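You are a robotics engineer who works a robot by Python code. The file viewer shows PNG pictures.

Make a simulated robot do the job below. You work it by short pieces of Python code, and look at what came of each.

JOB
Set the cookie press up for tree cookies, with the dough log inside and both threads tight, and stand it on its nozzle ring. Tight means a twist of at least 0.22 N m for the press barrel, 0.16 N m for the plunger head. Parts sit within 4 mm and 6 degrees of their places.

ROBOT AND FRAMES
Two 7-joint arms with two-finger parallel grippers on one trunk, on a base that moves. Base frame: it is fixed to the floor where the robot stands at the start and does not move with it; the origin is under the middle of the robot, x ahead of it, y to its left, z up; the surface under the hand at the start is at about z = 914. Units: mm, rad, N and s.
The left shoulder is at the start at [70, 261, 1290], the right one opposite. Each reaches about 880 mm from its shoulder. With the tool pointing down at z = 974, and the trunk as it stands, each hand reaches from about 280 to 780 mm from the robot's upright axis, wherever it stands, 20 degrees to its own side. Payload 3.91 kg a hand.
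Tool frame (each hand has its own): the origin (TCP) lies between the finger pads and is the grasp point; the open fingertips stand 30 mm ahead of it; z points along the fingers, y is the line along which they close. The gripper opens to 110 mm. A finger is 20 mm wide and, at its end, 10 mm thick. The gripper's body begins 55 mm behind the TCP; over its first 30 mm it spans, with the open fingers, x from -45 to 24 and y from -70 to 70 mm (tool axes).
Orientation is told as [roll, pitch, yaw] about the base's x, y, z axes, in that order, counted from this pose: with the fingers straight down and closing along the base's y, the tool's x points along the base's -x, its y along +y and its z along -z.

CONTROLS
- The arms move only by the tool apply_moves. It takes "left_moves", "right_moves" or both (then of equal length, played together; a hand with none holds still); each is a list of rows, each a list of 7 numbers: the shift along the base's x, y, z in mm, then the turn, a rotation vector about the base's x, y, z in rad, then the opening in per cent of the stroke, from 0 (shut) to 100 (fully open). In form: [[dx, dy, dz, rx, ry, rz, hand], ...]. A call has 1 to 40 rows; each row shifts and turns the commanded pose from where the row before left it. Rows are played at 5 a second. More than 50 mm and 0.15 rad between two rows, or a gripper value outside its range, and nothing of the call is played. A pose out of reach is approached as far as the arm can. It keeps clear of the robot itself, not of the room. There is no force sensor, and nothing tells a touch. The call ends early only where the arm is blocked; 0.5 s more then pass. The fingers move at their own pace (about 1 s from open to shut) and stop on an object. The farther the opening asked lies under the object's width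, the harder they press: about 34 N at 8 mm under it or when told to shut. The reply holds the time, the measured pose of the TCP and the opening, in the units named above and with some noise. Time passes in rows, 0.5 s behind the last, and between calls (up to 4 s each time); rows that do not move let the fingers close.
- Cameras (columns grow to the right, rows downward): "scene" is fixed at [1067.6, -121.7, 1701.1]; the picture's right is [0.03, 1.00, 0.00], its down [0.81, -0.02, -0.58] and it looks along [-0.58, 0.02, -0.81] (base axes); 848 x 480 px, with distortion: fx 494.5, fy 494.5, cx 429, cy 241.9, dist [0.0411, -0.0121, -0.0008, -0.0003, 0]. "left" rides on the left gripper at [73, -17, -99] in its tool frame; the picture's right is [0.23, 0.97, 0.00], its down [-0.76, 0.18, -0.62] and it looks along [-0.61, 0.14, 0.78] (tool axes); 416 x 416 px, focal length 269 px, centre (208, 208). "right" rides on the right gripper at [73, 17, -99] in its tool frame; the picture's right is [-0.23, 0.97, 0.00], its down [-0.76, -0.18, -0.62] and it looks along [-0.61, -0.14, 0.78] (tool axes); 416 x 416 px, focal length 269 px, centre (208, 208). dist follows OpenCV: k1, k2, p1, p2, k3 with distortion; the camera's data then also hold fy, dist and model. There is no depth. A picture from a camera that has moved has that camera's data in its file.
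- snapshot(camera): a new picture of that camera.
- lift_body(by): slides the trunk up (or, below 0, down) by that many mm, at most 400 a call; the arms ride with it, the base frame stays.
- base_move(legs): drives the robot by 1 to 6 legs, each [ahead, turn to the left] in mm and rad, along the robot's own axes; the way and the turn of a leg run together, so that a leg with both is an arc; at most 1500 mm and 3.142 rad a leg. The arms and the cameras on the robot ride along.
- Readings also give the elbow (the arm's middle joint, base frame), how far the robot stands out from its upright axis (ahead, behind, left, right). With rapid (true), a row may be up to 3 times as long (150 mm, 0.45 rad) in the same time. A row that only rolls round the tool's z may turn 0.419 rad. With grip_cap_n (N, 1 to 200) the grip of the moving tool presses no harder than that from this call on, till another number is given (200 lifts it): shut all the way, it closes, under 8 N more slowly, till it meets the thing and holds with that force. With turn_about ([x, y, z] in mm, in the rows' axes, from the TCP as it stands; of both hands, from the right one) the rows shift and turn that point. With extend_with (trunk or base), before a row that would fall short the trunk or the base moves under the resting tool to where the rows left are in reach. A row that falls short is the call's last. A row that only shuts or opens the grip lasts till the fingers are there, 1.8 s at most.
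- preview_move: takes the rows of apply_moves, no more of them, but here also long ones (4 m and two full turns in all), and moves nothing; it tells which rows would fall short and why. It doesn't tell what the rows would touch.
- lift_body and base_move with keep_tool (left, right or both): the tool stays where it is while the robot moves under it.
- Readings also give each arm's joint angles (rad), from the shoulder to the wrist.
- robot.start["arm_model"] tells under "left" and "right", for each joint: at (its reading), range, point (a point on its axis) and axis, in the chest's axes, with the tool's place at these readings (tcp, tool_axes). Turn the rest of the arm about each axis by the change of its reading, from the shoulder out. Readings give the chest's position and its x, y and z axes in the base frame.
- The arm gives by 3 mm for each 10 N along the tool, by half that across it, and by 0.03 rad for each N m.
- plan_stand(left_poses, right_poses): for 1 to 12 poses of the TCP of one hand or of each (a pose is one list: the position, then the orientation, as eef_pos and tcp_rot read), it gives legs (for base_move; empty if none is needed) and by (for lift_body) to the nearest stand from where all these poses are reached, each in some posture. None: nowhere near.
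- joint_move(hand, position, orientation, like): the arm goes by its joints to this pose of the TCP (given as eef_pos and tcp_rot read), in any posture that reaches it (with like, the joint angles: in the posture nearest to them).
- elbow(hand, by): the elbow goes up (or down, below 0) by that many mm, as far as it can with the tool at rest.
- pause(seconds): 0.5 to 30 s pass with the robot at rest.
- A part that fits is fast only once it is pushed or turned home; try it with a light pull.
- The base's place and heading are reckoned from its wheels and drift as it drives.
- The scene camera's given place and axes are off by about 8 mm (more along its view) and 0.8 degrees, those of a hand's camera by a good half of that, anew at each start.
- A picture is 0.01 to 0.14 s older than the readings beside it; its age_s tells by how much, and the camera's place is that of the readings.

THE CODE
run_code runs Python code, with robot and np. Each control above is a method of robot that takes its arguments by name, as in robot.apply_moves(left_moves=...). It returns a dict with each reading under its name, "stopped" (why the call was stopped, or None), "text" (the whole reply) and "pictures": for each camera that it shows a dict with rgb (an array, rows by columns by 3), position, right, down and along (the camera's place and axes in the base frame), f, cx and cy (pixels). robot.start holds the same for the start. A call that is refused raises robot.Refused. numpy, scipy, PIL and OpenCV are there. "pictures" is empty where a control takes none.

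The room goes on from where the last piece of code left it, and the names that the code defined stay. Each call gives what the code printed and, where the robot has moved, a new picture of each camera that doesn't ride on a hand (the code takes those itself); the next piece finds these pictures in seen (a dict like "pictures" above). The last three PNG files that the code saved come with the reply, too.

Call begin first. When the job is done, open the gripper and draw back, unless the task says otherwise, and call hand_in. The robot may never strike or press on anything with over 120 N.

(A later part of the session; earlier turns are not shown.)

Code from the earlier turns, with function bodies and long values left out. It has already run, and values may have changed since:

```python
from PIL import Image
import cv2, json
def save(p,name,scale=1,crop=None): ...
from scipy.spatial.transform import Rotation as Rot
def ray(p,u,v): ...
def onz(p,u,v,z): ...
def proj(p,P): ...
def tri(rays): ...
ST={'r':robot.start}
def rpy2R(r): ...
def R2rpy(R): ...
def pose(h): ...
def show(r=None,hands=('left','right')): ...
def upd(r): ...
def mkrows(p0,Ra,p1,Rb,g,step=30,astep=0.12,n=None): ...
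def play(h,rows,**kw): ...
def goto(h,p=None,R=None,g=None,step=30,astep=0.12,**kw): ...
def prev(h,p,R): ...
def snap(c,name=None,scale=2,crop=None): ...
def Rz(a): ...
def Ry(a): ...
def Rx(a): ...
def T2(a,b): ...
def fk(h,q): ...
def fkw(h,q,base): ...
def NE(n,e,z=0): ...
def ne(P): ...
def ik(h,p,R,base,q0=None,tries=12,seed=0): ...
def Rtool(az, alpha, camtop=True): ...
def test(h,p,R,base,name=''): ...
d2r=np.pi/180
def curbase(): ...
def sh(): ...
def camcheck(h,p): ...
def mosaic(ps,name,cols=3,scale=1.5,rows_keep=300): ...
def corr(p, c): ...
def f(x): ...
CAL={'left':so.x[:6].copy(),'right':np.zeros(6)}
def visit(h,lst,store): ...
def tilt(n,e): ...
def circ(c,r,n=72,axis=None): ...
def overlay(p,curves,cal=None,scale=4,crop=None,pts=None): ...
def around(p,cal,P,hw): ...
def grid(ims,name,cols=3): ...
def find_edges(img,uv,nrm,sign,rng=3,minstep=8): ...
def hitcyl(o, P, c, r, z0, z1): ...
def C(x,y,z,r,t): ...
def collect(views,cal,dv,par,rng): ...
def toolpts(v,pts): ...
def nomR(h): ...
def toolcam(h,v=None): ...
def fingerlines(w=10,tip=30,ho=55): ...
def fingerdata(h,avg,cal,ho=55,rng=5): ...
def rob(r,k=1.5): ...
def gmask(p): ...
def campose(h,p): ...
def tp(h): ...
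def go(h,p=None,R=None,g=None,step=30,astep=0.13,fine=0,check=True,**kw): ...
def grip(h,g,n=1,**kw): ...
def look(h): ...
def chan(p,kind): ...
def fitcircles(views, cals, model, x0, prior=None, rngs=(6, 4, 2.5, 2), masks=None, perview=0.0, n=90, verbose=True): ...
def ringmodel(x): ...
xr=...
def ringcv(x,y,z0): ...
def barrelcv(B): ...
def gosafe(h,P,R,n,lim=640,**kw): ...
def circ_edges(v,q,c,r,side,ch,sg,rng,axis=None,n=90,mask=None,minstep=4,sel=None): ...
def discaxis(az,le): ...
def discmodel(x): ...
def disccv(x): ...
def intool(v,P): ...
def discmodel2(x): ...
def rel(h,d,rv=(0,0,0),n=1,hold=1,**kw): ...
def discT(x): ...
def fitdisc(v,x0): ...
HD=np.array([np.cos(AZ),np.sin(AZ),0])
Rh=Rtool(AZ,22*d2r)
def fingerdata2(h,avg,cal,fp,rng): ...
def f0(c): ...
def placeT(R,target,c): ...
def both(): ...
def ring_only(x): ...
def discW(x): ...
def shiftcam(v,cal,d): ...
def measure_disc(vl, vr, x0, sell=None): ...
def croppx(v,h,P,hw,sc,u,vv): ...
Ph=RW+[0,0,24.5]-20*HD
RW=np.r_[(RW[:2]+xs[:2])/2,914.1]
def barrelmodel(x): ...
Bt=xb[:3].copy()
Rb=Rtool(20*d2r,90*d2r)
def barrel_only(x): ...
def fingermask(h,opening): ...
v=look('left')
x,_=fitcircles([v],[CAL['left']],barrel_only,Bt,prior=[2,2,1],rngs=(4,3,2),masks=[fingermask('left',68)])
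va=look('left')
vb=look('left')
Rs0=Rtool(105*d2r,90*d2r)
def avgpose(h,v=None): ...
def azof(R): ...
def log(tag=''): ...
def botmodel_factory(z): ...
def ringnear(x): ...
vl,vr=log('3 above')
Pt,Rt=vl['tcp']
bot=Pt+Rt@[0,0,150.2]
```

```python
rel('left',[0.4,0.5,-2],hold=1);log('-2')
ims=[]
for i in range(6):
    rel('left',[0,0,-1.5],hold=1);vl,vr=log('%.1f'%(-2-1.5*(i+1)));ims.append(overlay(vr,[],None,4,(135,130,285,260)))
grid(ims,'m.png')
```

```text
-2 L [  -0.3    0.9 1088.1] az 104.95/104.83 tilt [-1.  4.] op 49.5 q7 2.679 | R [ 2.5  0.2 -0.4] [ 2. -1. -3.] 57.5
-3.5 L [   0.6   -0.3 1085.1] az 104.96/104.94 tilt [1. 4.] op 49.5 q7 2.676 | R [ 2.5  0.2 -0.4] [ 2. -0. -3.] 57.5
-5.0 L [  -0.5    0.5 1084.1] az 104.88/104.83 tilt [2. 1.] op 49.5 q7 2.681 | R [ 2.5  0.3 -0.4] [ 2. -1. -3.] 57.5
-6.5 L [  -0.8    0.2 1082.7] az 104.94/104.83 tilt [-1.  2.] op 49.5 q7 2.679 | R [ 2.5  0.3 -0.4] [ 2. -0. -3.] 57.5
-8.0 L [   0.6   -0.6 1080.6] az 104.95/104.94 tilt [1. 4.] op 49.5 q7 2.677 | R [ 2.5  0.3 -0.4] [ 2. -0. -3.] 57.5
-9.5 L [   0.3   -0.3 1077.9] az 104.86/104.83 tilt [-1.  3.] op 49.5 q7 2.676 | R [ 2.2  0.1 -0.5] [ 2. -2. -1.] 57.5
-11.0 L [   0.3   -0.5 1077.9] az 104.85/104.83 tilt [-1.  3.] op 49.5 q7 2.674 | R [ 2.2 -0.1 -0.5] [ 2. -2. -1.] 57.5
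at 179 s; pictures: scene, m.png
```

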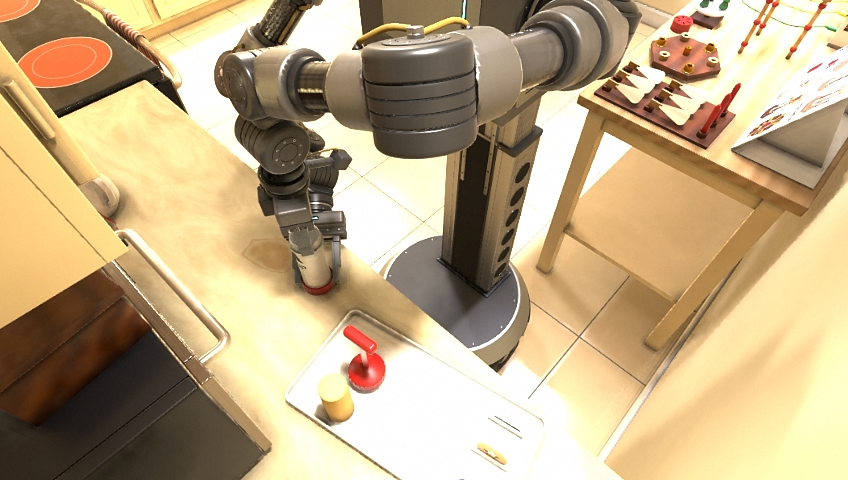

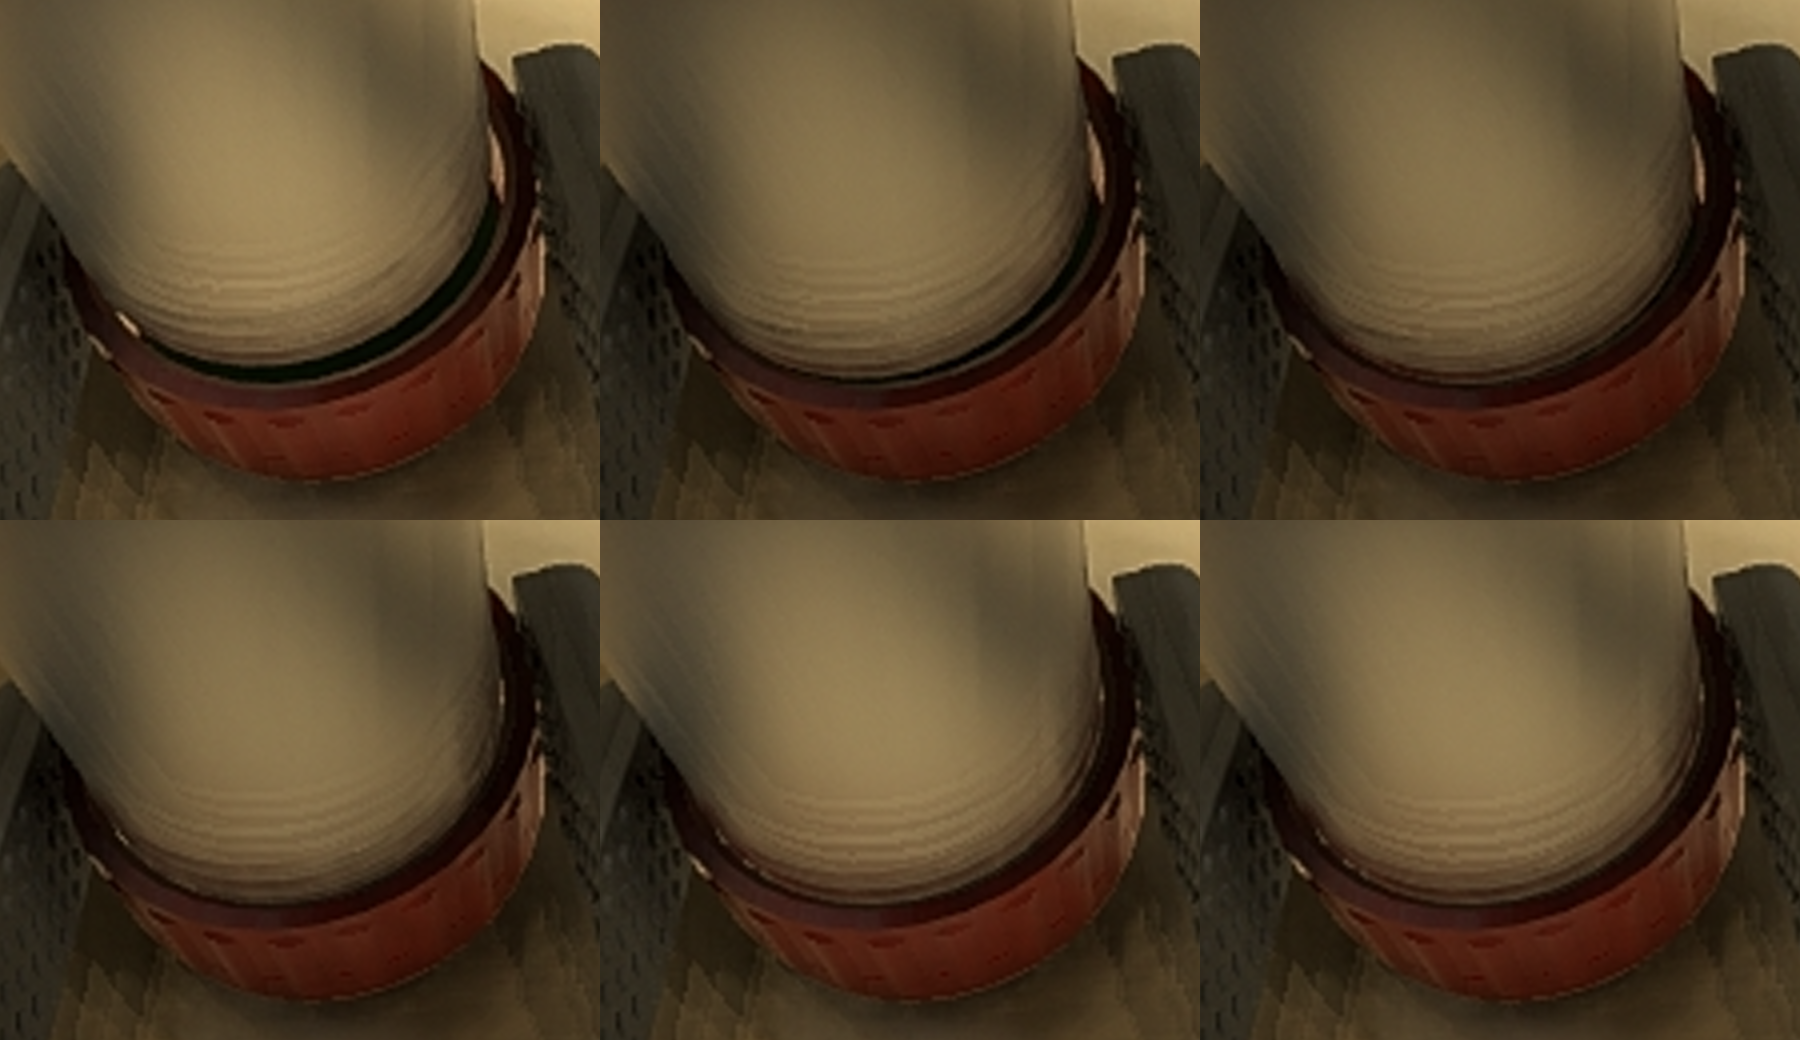

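```python
rel('left',[0,0,-1.2],hold=1);log('press')
CMD={'az':104.9,'dz':0.}
def turn(deg,dz,tag='',stepdeg=7.5,hold=1):
    n=max(1,int(np.ceil(abs(deg)/stepdeg)))
    rel('left',[0,0,dz],[0,0,deg*d2r],n=n,hold=hold);CMD['az']+=deg;CMD['dz']+=dz
    vl,vr=both();P,R,R2=avgpose('left',vl);Q,S,_=avgpose('right',vr);r=ST['r']
    lag=((azof(R)-CMD['az']+180)%360-180)*d2r*1000;lag2=((azof(R2)-CMD['az']+180)%360-180)*d2r*1000
    print('cmd az %.1f dz %.1f'%(CMD['az'],CMD['dz']),'L',np.round(P-[RW[0],RW[1],0],1),'lag mrad %.1f/%.1f'%(lag,lag2),'tilt',np.round(R[:2,2]*1000,0),'op',r['left_opening'],'q7',r['left_joint angles'][6],'| R',np.round(Q-Ph,1),np.round(Rot.from_matrix(S@Rh.T).as_rotvec()*1000,0),r['right_opening'])
    return vl,vr,lag
ims=[]
for i in range(6):
    vl,vr,lag=turn(-20,-0.17);ims.append(overlay(vr,[],None,1.5,(0,0,416,290)))
    if lag>14: break
grid(ims,'m.png')
```

```text
press L [   0.1   -0.3 1077.9] az 104.85/104.83 tilt [-0.  1.] op 49.5 q7 2.676 | R [ 2.2 -0.1 -0.5] [ 1. -2. -1.] 57.5
cmd az 84.9 dz -0.2 L [  -0.1   -0.5 1078.8] lag mrad 5.9/4.8 tilt [ 1. -1.] op 49.5 q7 2.346 | R [ 2.1 -0.1 -0.5] [ 2. -2. -3.] 57.5
cmd az 64.9 dz -0.3 L [  -0.    -0.4 1077.8] lag mrad 9.8/9.9 tilt [-3. -4.] op 49.5 q7 2.011 | R [ 2.4  0.1 -0.1] [ 0. -0. -2.] 57.5
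cmd az 44.9 dz -0.5 L [   0.1   -0.  1078.5] lag mrad 5.8/6.9 tilt [-1. -1.] op 49.5 q7 1.67 | R [ 2.4  0.1 -0.1] [ 2. -0. -3.] 57.5
cmd az 24.9 dz -0.7 L [  -0.1   -0.4 1077.6] lag mrad 9.0/9.0 tilt [-2. -0.] op 49.5 q7 1.339 | R [ 2.4  0.1 -0.1] [ 2. -1. -2.] 57.5
cmd az 4.9 dz -0.9 L [  -0.2    0.  1078.2] lag mrad 7.6/8.1 tilt [-4. -2.] op 49.5 q7 0.998 | R [ 2.4  0.1 -0.1] [ 2. -0. -2.] 57.5
cmd az -15.1 dz -1.0 L [  -0.     0.8 1077.7] lag mrad 6.9/7.0 tilt [-2. -1.] op 49.5 q7 0.665 | R [ 2.4  0.1 -0.1] [ 1.  1. -2.] 57.5
at 185 s; pictures: scene, m.png
```

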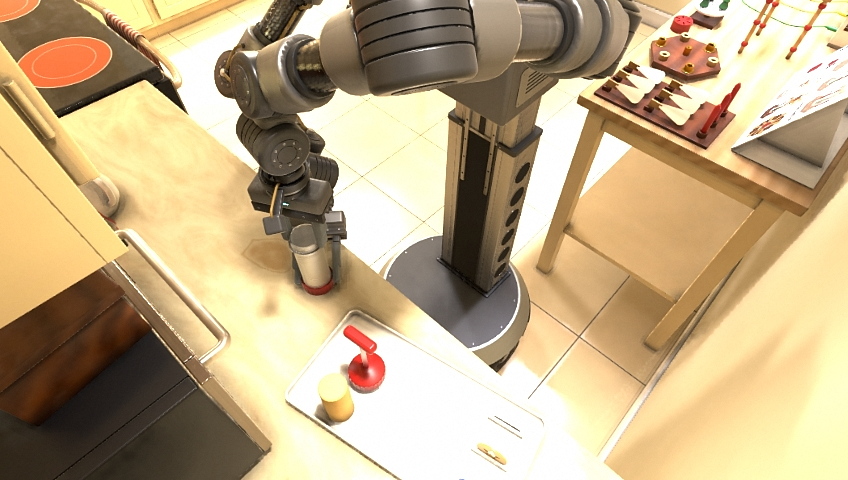

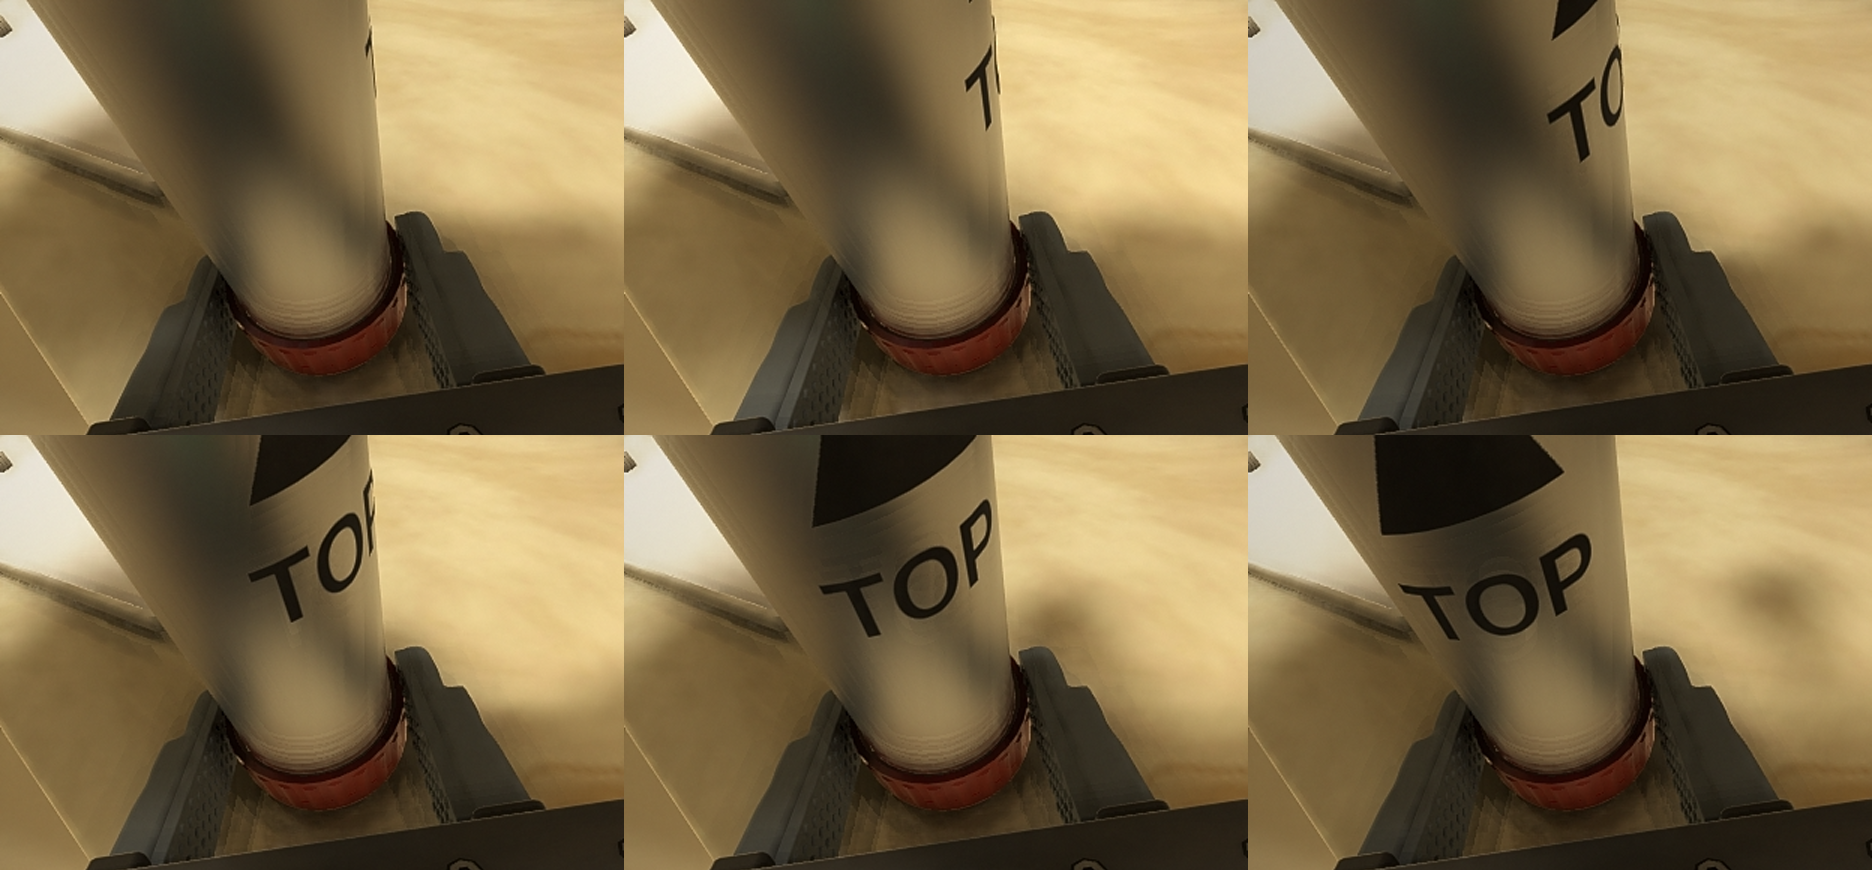

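```python
QR=corr(vr,CAL['right'])
def unwrap(rgb,q=None,r=24.8,z0=935,z1=1015,az0=185-85,az1=185+85,c=None):
    q=q or QR;c=RW if c is None else c
    a=np.radians(np.arange(az0,az1,0.5));z=np.arange(z1,z0,-0.2);A,Z=np.meshgrid(a,z)
    uv=proj(q,np.stack([c[0]+r*np.cos(A),c[1]+r*np.sin(A),Z],-1).reshape(-1,3)).astype(np.float32).reshape(*A.shape,2)
    return cv2.remap(rgb,uv[...,0],uv[...,1],cv2.INTER_CUBIC)
old=[cv2.resize(im,(416,290),interpolation=cv2.INTER_AREA) for im in ims]
U=[unwrap(o) for o in old[2:]]
HV=[]
for i in range(4):
    vl,vr,lag=turn(-20,-0.05);HV.append((CMD['az'],vl,vr));U.append(unwrap(vr['rgb']))
    if lag>16: break
for u in U: u[::25,:8]=255;u[200,:]=(0,255,0)
grid(U,'m.png',4)
```

```text
cmd az -35.1 dz -1.1 L [  -0.2   -0.1 1077.3] lag mrad 5.8/5.0 tilt [ 3. -0.] op 49.5 q7 0.332 | R [ 2.4  0.1 -0.1] [ 2. -1. -2.] 57.5
cmd az -55.1 dz -1.1 L [  -0.3    0.1 1077.2] lag mrad 5.3/4.1 tilt [ 3. -4.] op 49.5 q7 -0.017 | R [2.  0.1 0.4] [ 2. -2. -3.] 57.5
cmd az -75.1 dz -1.2 L [  -0.1    0.6 1077.1] lag mrad 1.9/4.1 tilt [ 0. -3.] op 49.5 q7 -0.358 | R [2.  0.  0.4] [ 2. -2. -3.] 57.5
cmd az -95.1 dz -1.2 L [  -0.6   -0.1 1076.3] lag mrad 0.2/0.2 tilt [ 0. -2.] op 49.5 q7 -0.712 | R [1.9 0.  0.4] [ 2. -2. -3.] 57.5
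at 188 s; pictures: scene, m.png
```

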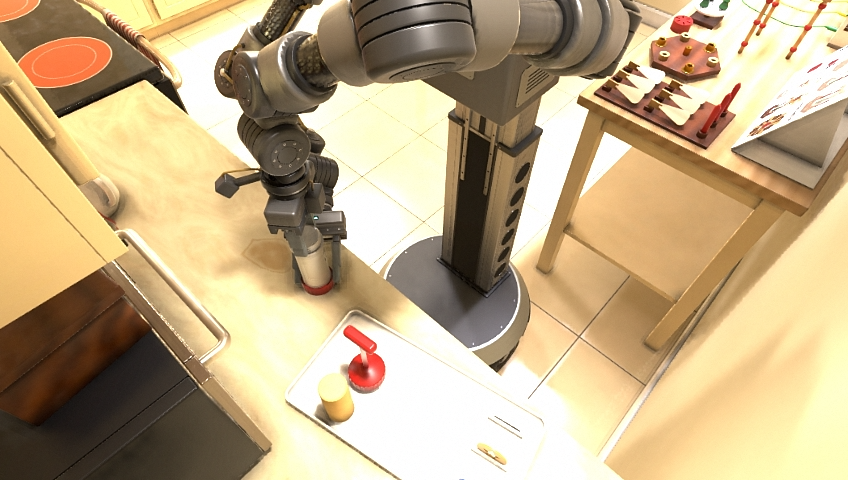

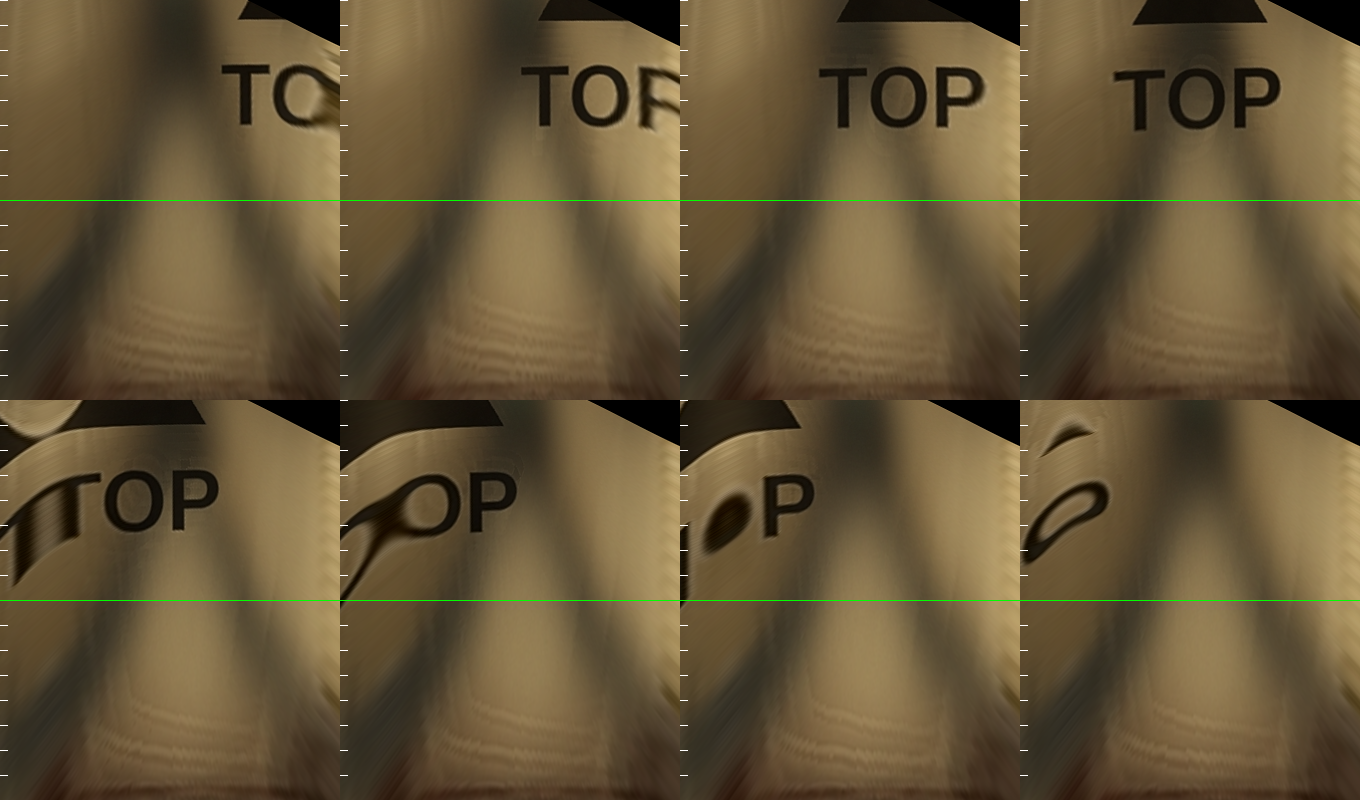

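```python
for i in range(6):
    vl,vr,lag=turn(-20,-0.22);HV.append((CMD['az'],vl,vr))
    if lag>14 or ST['r']['left_joint angles'][6]<-2.62: break
grid([overlay(vl,[],None,2,(0,0,416,290)),overlay(vr,[],None,2,(0,0,416,290))],'m.png',2)
```

```text
cmd az -115.1 dz -1.4 L [  -0.2    0.3 1076.8] lag mrad -0.1/1.3 tilt [ 0. -1.] op 49.5 q7 -1.066 | R [ 1.9 -0.   0.4] [ 2. -2. -3.] 57.5
cmd az -135.1 dz -1.7 L [  -0.2    0.3 1076.2] lag mrad 0.3/1.3 tilt [-0. -2.] op 49.5 q7 -1.417 | R [1.9 0.1 0.4] [-0. -2. -3.] 57.5
cmd az -155.1 dz -1.9 L [  -0.1    0.1 1076.2] lag mrad -1.7/0.4 tilt [ 1. -2.] op 49.5 q7 -1.756 | R [1.9 0.  0.4] [ 2. -2. -3.] 57.5
cmd az -175.1 dz -2.1 L [  -0.5    0.1 1075.4] lag mrad -0.5/0.5 tilt [ 4. -0.] op 49.5 q7 -2.11 | R [1.9 0.  0.4] [ 2. -2. -3.] 57.5
cmd az -195.1 dz -2.3 L [  -0.5   -0.2 1075.5] lag mrad 3.9/2.5 tilt [ 3. -1.] op 49.5 q7 -2.44 | R [1.9 0.  0.4] [ 2. -2. -3.] 57.5
cmd az -215.1 dz -2.5 L [  -0.3   -0.5 1075.5] lag mrad -0.3/-0.4 tilt [2. 0.] op 49.5 q7 -2.779 | R [1.9 0.  0.4] [ 1. -2. -3.] 57.5
at 194 s; pictures: scene, m.png
```

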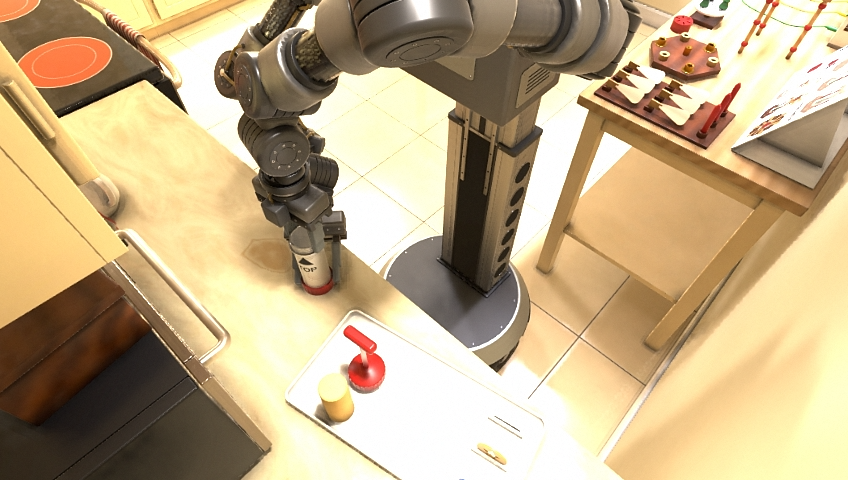

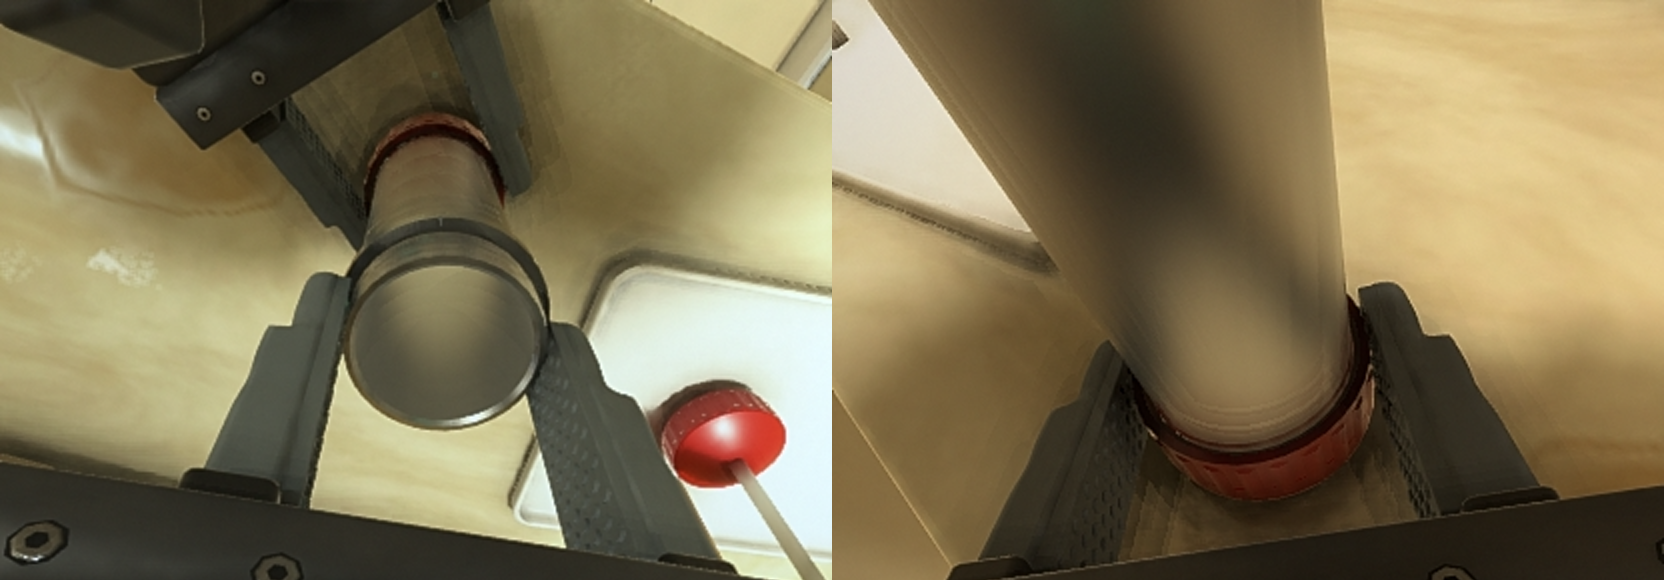

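```python
rel('left',[0,0,1.2]);grip('left',57)
rel('left',[0,0,0.8]);log('open')
rel('left',[0,0,0],[0,0,315*d2r],n=16,hold=2);vl,vr=log('back')
x,_=fitcircles([vl],[CAL['left']],barrel_only,[RW[0],RW[1],1056],prior=[2,2,1],rngs=(4,3,2),masks=[fingermask('left',63)])
print('barrel top in tool',intool(vl,x))
Image.fromarray(overlay(vl,[circ(m[0],m[1]) for m in barrel_only(x)],CAL['left'],3,(50,20,380,290))).save('m.png')
```

```text
left opening 63.4
open L [  -0.3   -0.3 1075.8] az 144.91/144.93 tilt [-1.  5.] op 63.4 q7 -2.78 | R [1.9 0.  0.4] [ 2. -2. -1.] 57.5
back L [  -1.2    0.1 1075.4] az 100.07/100.07 tilt [5. 0.] op 63.4 q7 2.583 | R [ 2.1 -0.2  0.4] [ 2. -2. -2.] 57.5
fit [ 571.7  -295.51 1055.18] n 79 med px 0.21
barrel top in tool [-0.975  0.233 19.761]
at 199 s; pictures: scene, m.png
```

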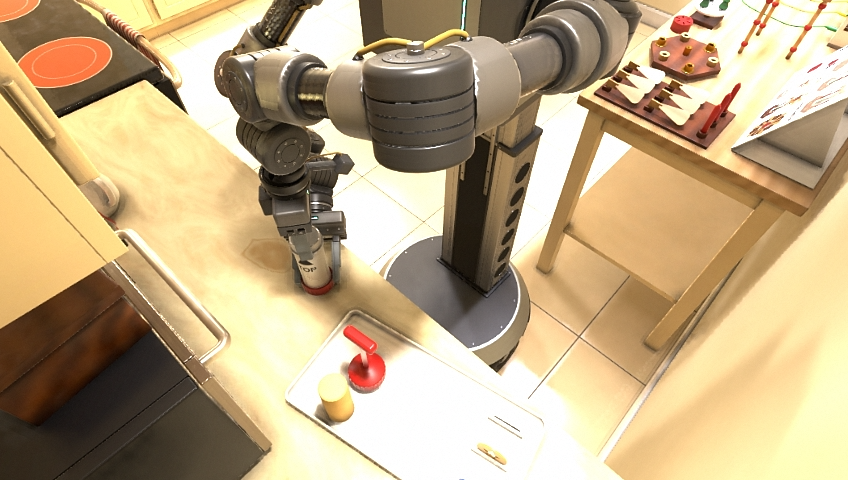

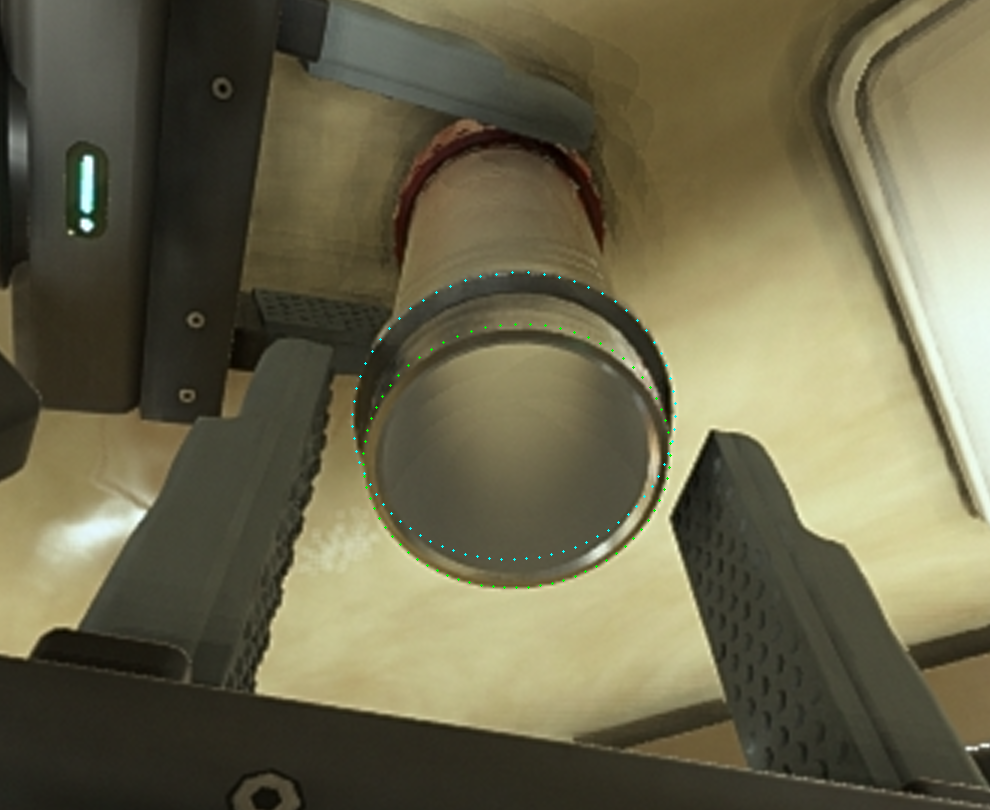

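```python
rel('left',vl['tcp'][1]@np.array([-0.7,0.2,0.0]))
grip('left',0,grip_cap_n=12);grip('left',0,n=2)
vl,vr=log('gripped');CMD['az']=azof(vl['tcp'][1]);CMD['dz']=0
rel('left',[0,0,-0.5])
HV=[]
for i in range(16):
    vl,vr,lag=turn(-15,-0.135);HV.append((CMD['az'],vl,vr))
    if lag>11: break
grid([overlay(h[2],[],None,1.5,(0,0,416,290)) for h in HV[-3:]],'m.png',3)
```

```text
left opening 48.9
left opening 48.9
gripped L [   0.2   -1.4 1074.6] az 99.85/99.90 tilt [5. 0.] op 48.9 q7 2.574 | R [ 2.  -0.3  0.4] [ 2. -2. -2.] 57.5
cmd az 84.9 dz -0.1 L [   0.    -1.4 1075. ] lag mrad 6.0/6.6 tilt [2. 1.] op 48.9 q7 2.321 | R [ 2.1 -0.2  0.4] [ 3. -1. -3.] 57.5
cmd az 69.9 dz -0.3 L [  -0.    -1.8 1075.1] lag mrad 2.0/3.4 tilt [ 1. -1.] op 48.9 q7 2.068 | R [ 2.1 -0.1  0.4] [ 2. -1. -3.] 57.5
cmd az 54.9 dz -0.4 L [   1.    -1.4 1074.3] lag mrad 4.7/6.2 tilt [2. 1.] op 48.9 q7 1.815 | R [ 2.1 -0.1  0.4] [ 2. -1. -3.] 57.5
cmd az 39.9 dz -0.5 L [  -0.    -0.3 1074. ] lag mrad 0.6/2.0 tilt [-1. -1.] op 48.9 q7 1.559 | R [ 2.4  0.3 -0.4] [ 4.  1. -1.] 57.5
cmd az 24.9 dz -0.7 L [  -0.5   -0.3 1074.2] lag mrad 4.3/4.8 tilt [-3.  1.] op 48.9 q7 1.307 | R [ 2.4  0.2 -0.4] [ 5.  1. -1.] 57.5
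cmd az 9.9 dz -0.8 L [  -0.7   -0.5 1074.4] lag mrad 4.3/1.6 tilt [-3.  1.] op 48.9 q7 1.052 | R [ 2.3  0.2 -0.4] [ 4. -2. -2.] 57.5
cmd az -5.1 dz -0.9 L [  -0.5   -0.8 1073.8] lag mrad 7.4/5.2 tilt [-4.  0.] op 48.8 q7 0.806 | R [ 2.3  0.2 -0.3] [ 5. -1. -2.] 57.5
cmd az -20.1 dz -1.1 L [  -1.    -0.1 1074.1] lag mrad 3.8/5.0 tilt [3. 4.] op 48.8 q7 0.555 | R [ 2.3  0.2 -0.4] [ 5. -3. -2.] 57.5
cmd az -35.1 dz -1.2 L [   0.3   -0.5 1073.9] lag mrad 4.1/3.8 tilt [-1.  4.] op 48.6 q7 0.304 | R [ 2.3  0.1 -0.3] [ 5. -1. -1.] 57.5
cmd az -50.1 dz -1.4 L [   0.8   -0.8 1073.4] lag mrad 1.6/1.6 tilt [-3.  0.] op 48.2 q7 0.047 | R [ 2.2  0.2 -0.4] [ 4. -2. -2.] 57.5
cmd az -65.1 dz -1.5 L [   0.4    0.3 1073. ] lag mrad 2.2/2.4 tilt [-3. -1.] op 48.2 q7 -0.199 | R [ 1.9  0.3 -0.2] [ 1. -3. -2.] 57.5
cmd az -80.1 dz -1.6 L [   0.1   -1.7 1072.6] lag mrad 5.8/4.2 tilt [-5. -1.] op 48.1 q7 -0.449 | R [ 1.9  0.3 -0.2] [ 3. -2. -3.] 57.5
cmd az -95.1 dz -1.8 L [   0.8   -0.9 1072.3] lag mrad -3.8/-2.0 tilt [-3.  2.] op 48.0 q7 -0.724 | R [ 2.6 -0.4 -0.3] [ 3. -1. -4.] 57.5
cmd az -110.1 dz -1.9 L [   0.3   -1.  1072. ] lag mrad 5.8/8.8 tilt [-2.  4.] op 48.0 q7 -0.976 | R [ 2.7 -0.  -0.3] [ 4. -2. -8.] 57.5
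cmd az -125.1 dz -2.0 L [   0.3   -1.1 1073.2] lag mrad 12.3/13.6 tilt [-3. -2.] op 49.1 q7 -1.227 | R [ 2.4  0.1 -0.3] [  4.  -2. -12.] 57.2
at 215 s; pictures: scene, m.png
```

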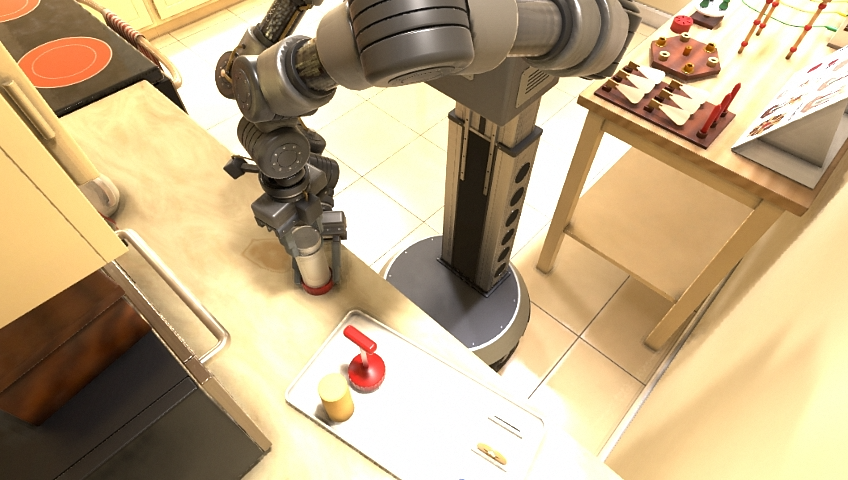

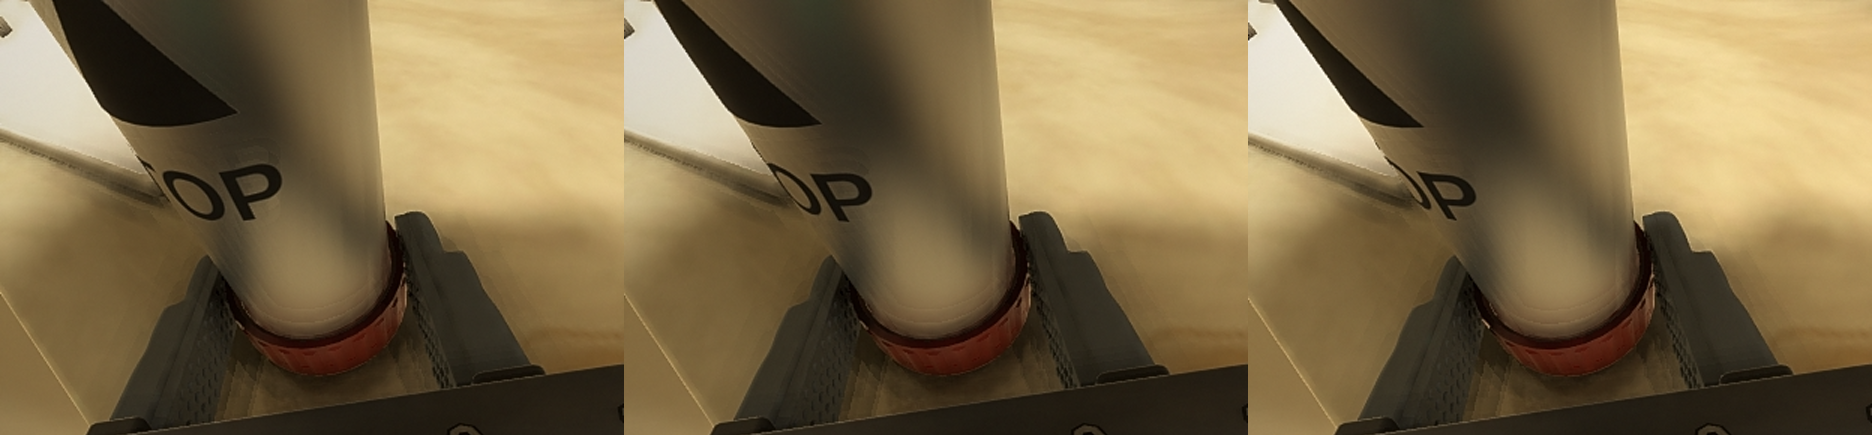

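```python
for i in range(2):
    vl,vr,lag=turn(-5,0,stepdeg=2.5);HV.append((CMD['az'],vl,vr))
def strip(rgb):
    a=unwrap(rgb,r=24.8,z0=975,z1=1012,az0=125,az1=225)
    b=unwrap(rgb,r=29.2,z0=914,z1=936,az0=125,az1=225)
    b=np.clip(b.astype(float)*2,0,255).astype(np.uint8)
    return cv2.resize(np.vstack([a,b]),None,fx=1.6,fy=1.6)
grid([strip(h[2]['rgb']) for h in HV[-6:]],'m.png',6)
def rotof(r1,r2,**k):
    a=unwrap(r1,**k).astype(np.float32).mean(2);b=unwrap(r2,**k).astype(np.float32).mean(2)
    a=a-cv2.GaussianBlur(a,(0,0),6);b=b-cv2.GaussianBlur(b,(0,0),6);W_=a.shape[1];sc=[]
    for s_ in range(-40,41):
        aa=a[:,max(0,-s_):W_-max(0,s_)];bb=b[:,max(0,s_):W_-max(0,-s_)];sc.append((aa*bb).sum()/np.sqrt((aa*aa).sum()*(bb*bb).sum()))
    return (np.argmax(sc)-40)*0.5,round(float(max(sc)),2)
for a,b in zip(HV[-6:-1],HV[-5:]):
    print('cmd',round(b[0]-a[0],1),'barrel',rotof(a[2]['rgb'],b[2]['rgb'],z0=980,z1=1010,az0=140,az1=200),'ring',rotof(a[2]['rgb'],b[2]['rgb'],r=29.2,z0=917,z1=933,az0=150,az1=225))
```

```text
cmd az -130.1 dz -2.0 L [   0.4   -0.9 1072.2] lag mrad 14.5/12.9 tilt [-3. -4.] op 49.5 q7 -1.311 | R [ 2.4  0.  -0.3] [  4.  -1. -10.] 57.2
cmd az -135.1 dz -2.0 L [   0.4   -1.2 1071.9] lag mrad 16.8/14.2 tilt [-5. -1.] op 49.9 q7 -1.395 | R [ 2.8  0.5 -0.5] [  5.  -1. -10.] 57.2
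cmd -15.0 barrel (np.float64(-15.5), 0.69) ring (np.float64(0.0), 0.96)
cmd -15.0 barrel (np.float64(-15.0), 0.67) ring (np.float64(0.0), 0.96)
cmd -15.0 barrel (np.float64(-9.5), 0.8) ring (np.float64(-1.0), 0.63)
cmd -5.0 barrel (np.float64(-1.0), 0.84) ring (np.float64(0.0), 0.9)
cmd -5.0 barrel (np.float64(0.0), 0.93) ring (np.float64(0.0), 0.93)
at 217 s; pictures: scene, m.png
```

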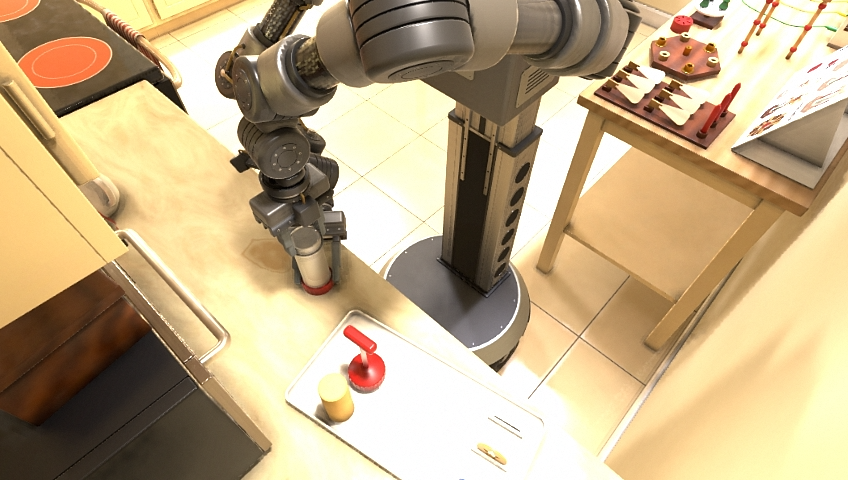

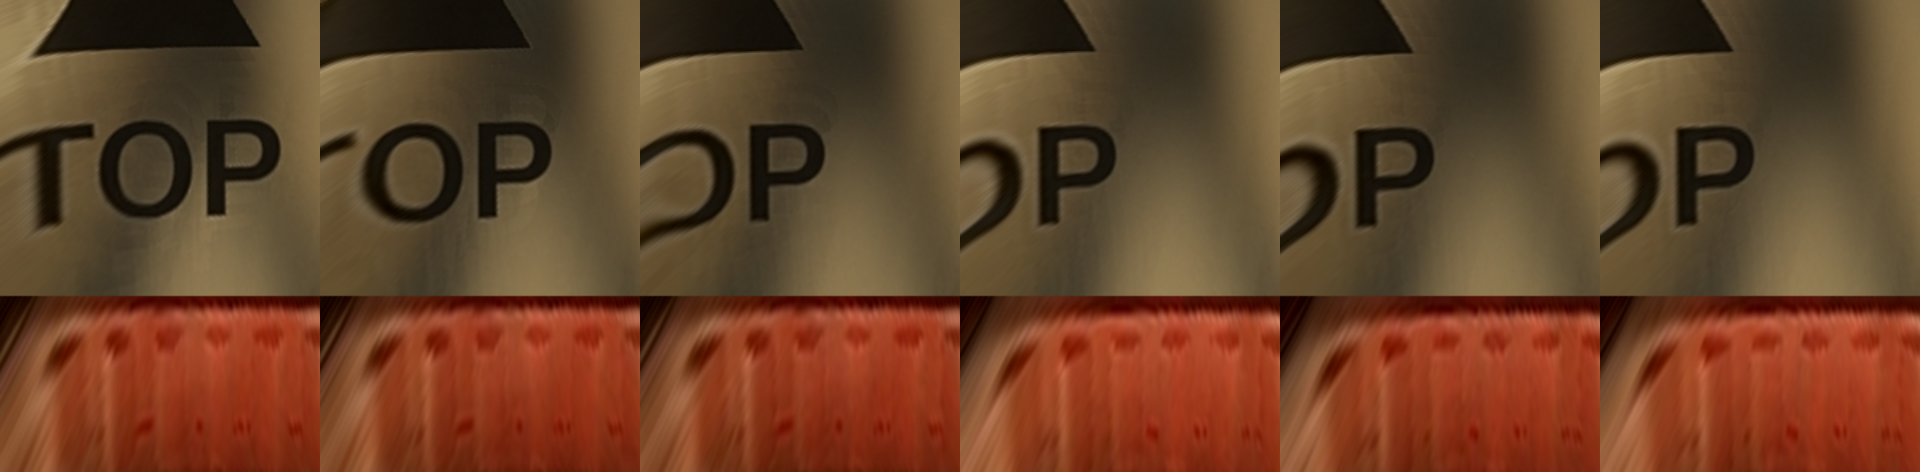

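```python
grip('left',0,grip_cap_n=17,n=3)
for i in range(3):
    vl,vr,lag=turn(-3,0,stepdeg=1.5);HV.append((CMD['az'],vl,vr))
    a,b=HV[-2:]
    print('   barrel',rotof(a[2]['rgb'],b[2]['rgb'],z0=980,z1=1010,az0=135,az1=200),'ring',rotof(a[2]['rgb'],b[2]['rgb'],r=29.2,z0=917,z1=933,az0=150,az1=225))
    if lag>22: break
grip('left',57)
vl,vr,lag=turn(0,0);HV.append((CMD['az'],vl,vr))
a,b=HV[-2:];print('   barrel',rotof(a[2]['rgb'],b[2]['rgb'],z0=980,z1=1010,az0=135,az1=200),'ring',rotof(a[2]['rgb'],b[2]['rgb'],r=29.2,z0=917,z1=933,az0=150,az1=225))
grid([strip(h[2]['rgb']) for h in HV[-6:]],'m.png',6)
```

```text
left opening 49.7
cmd az -138.1 dz -2.0 L [  -0.6   -1.1 1072.4] lag mrad 13.3/12.5 tilt [-3.  1.] op 49.7 q7 -1.47 | R [ 2.8  0.4 -0.4] [ 5. -0. -9.] 57.2
   barrel (np.float64(0.0), 0.98) ring (np.float64(0.0), 0.94)
cmd az -141.1 dz -2.0 L [   0.    -1.  1072.8] lag mrad 11.5/9.9 tilt [-3. -2.] op 49.2 q7 -1.522 | R [ 2.8  0.5 -0.4] [ 2. -0. -8.] 57.2
   barrel (np.float64(0.0), 0.99) ring (np.float64(0.0), 0.95)
cmd az -144.1 dz -2.0 L [   0.6   -1.1 1072.5] lag mrad 7.0/6.3 tilt [-5. -0.] op 49.0 q7 -1.576 | R [ 2.8  0.5 -0.5] [ 4. -1. -7.] 57.2
   barrel (np.float64(0.0), 1.0) ring (np.float64(0.0), 0.96)
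left opening 63.1
cmd az -144.1 dz -2.0 L [   1.5   -0.7 1071.5] lag mrad 7.0/6.3 tilt [-5. -0.] op 63.1 q7 -1.576 | R [ 1.8  0.1 -0.2] [ 4. -4. -2.] 57.2
   barrel (np.float64(0.0), 0.98) ring (np.float64(0.0), 0.95)
at 221 s; pictures: scene, m.png
```

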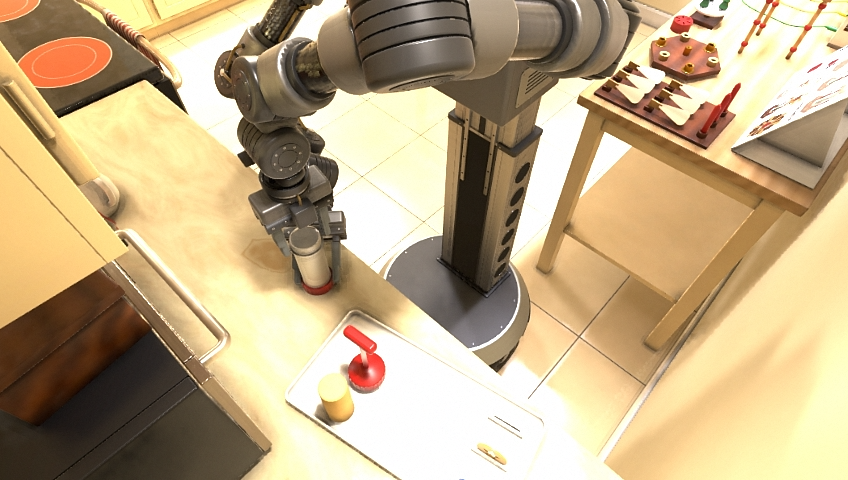

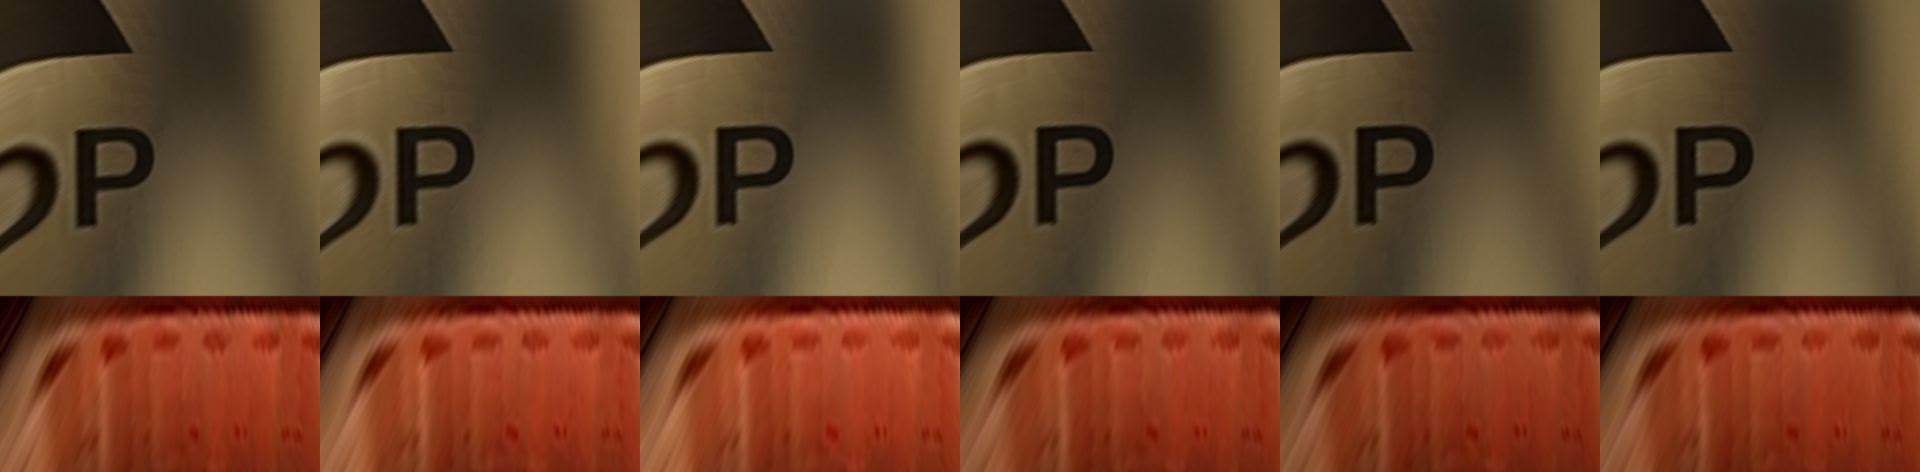

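```python
rel('left',[0,0,0.3],[0,0,40*d2r],n=4,hold=1)
rel('left',[0,0,0],[0,0,-10*d2r],n=3,hold=2)
vl,vr=log('free')
x,_=fitcircles([vl],[CAL['left']],barrel_only,[RW[0],RW[1],1053],prior=[2,2,1],rngs=(4,3,2),masks=[fingermask('left',63)])
t=intool(vl,x);print('barrel top in tool',t)
rel('left',vl['tcp'][1]@(t-[0,0,19.3]),hold=2)
vl,vr=log('free');CMD['az']=azof(vl['tcp'][1])
grip('left',0,grip_cap_n=26);grip('left',0,n=2)
vl,vr,lag=turn(0,0);HV.append((CMD['az'],vl,vr));ref=vr
for i in range(8):
    vl,vr,lag=turn(-2,0,stepdeg=1);HV.append((CMD['az'],vl,vr))
    b=rotof(ref['rgb'],vr['rgb'],z0=980,z1=1010,az0=135,az1=200)
    print('   barrel',b,'ring',rotof(ref['rgb'],vr['rgb'],r=29.2,z0=917,z1=933,az0=150,az1=225))
    if lag>19 or b[0]<-6: break
```

```text
free L [   0.8   -1.4 1072.1] az -114.06/-114.00 tilt [1. 2.] op 63.1 q7 -1.079 | R [ 1.6  0.3 -0.2] [ 4. -3. -2.] 57.2
fit [ 572.71 -295.91 1054.03] n 76 med px 0.34
barrel top in tool [-0.272  0.77  18.434]
free L [  -0.7   -0.3 1072.6] az -113.97/-114.00 tilt [-1.  0.] op 63.1 q7 -1.073 | R [ 1.6  0.3 -0.2] [ 4. -3. -2.] 57.2
left opening 48.5
left opening 48.5
cmd az -114.0 dz -2.0 L [  -0.4   -0.7 1072.6] lag mrad -0.2/-0.5 tilt [-1.  1.] op 48.5 q7 -1.077 | R [ 1.7  0.3 -0.2] [ 5. -3. -1.] 57.2
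cmd az -116.0 dz -2.0 L [  -0.2   -0.8 1072.5] lag mrad 0.8/-0.6 tilt [-2.  4.] op 48.6 q7 -1.108 | R [ 1.8  0.4 -0.2] [ 3. -2. -3.] 57.2
   barrel (np.float64(0.0), 0.99) ring (np.float64(0.0), 0.95)
cmd az -118.0 dz -2.0 L [  -0.1   -0.8 1072.6] lag mrad 1.3/1.3 tilt [-3.  5.] op 47.9 q7 -1.143 | R [ 2.5  0.2 -0.2] [ 2.  1. -2.] 57.2
   barrel (np.float64(0.0), 1.0) ring (np.float64(0.0), 0.96)
cmd az -120.0 dz -2.0 L [   0.5   -1.  1072.8] lag mrad 14.3/14.2 tilt [-2.  2.] op 47.9 q7 -1.164 | R [ 3.  -0.2 -0.5] [  0.  -2. -12.] 57.2
   barrel (np.float64(0.0), 0.99) ring (np.float64(0.0), 0.95)
cmd az -122.0 dz -2.0 L [  -0.    -1.3 1073. ] lag mrad 8.5/9.1 tilt [-4.  2.] op 47.7 q7 -1.204 | R [ 2.4 -1.2 -0.5] [  3.   0. -11.] 57.1
   barrel (np.float64(-6.0), 0.23) ring (np.float64(20.0), -0.23)
cmd az -124.0 dz -2.0 L [  -0.6    0.2 1073.5] lag mrad 12.8/15.1 tilt [-3.  2.] op 47.7 q7 -1.232 | R [ 2.6 -0.3 -1. ] [  3.  -1. -13.] 56.6
   barrel (np.float64(11.5), 0.1) ring (np.float64(-7.5), -0.04)
cmd az -126.0 dz -2.0 L [  -0.1   -1.  1072.9] lag mrad 15.2/16.0 tilt [-5.  5.] op 47.7 q7 -1.265 | R [ 2.5 -0.5 -1. ] [  4.  -1. -15.] 56.6
   barrel (np.float64(10.0), 0.13) ring (np.float64(-7.0), -0.09)
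cmd az -128.0 dz -2.0 L [  -0.1   -0.7 1072.6] lag mrad 17.9/15.9 tilt [-3.  1.] op 47.7 q7 -1.295 | R [ 2.  -0.2 -1.4] [  3.  -3. -17.] 56.6
   barrel (np.float64(8.0), 0.1) ring (np.float64(-7.5), -0.08)
cmd az -130.0 dz -2.0 L [   0.1   -1.2 1072.5] lag mrad 16.6/17.8 tilt [-5.  2.] op 47.7 q7 -1.33 | R [ 1.9 -0.2 -1.4] [  4.  -2. -18.] 56.6
   barrel (np.float64(6.0), 0.11) ring (np.float64(-7.0), -0.16)
at 232 s; pictures: scene
```

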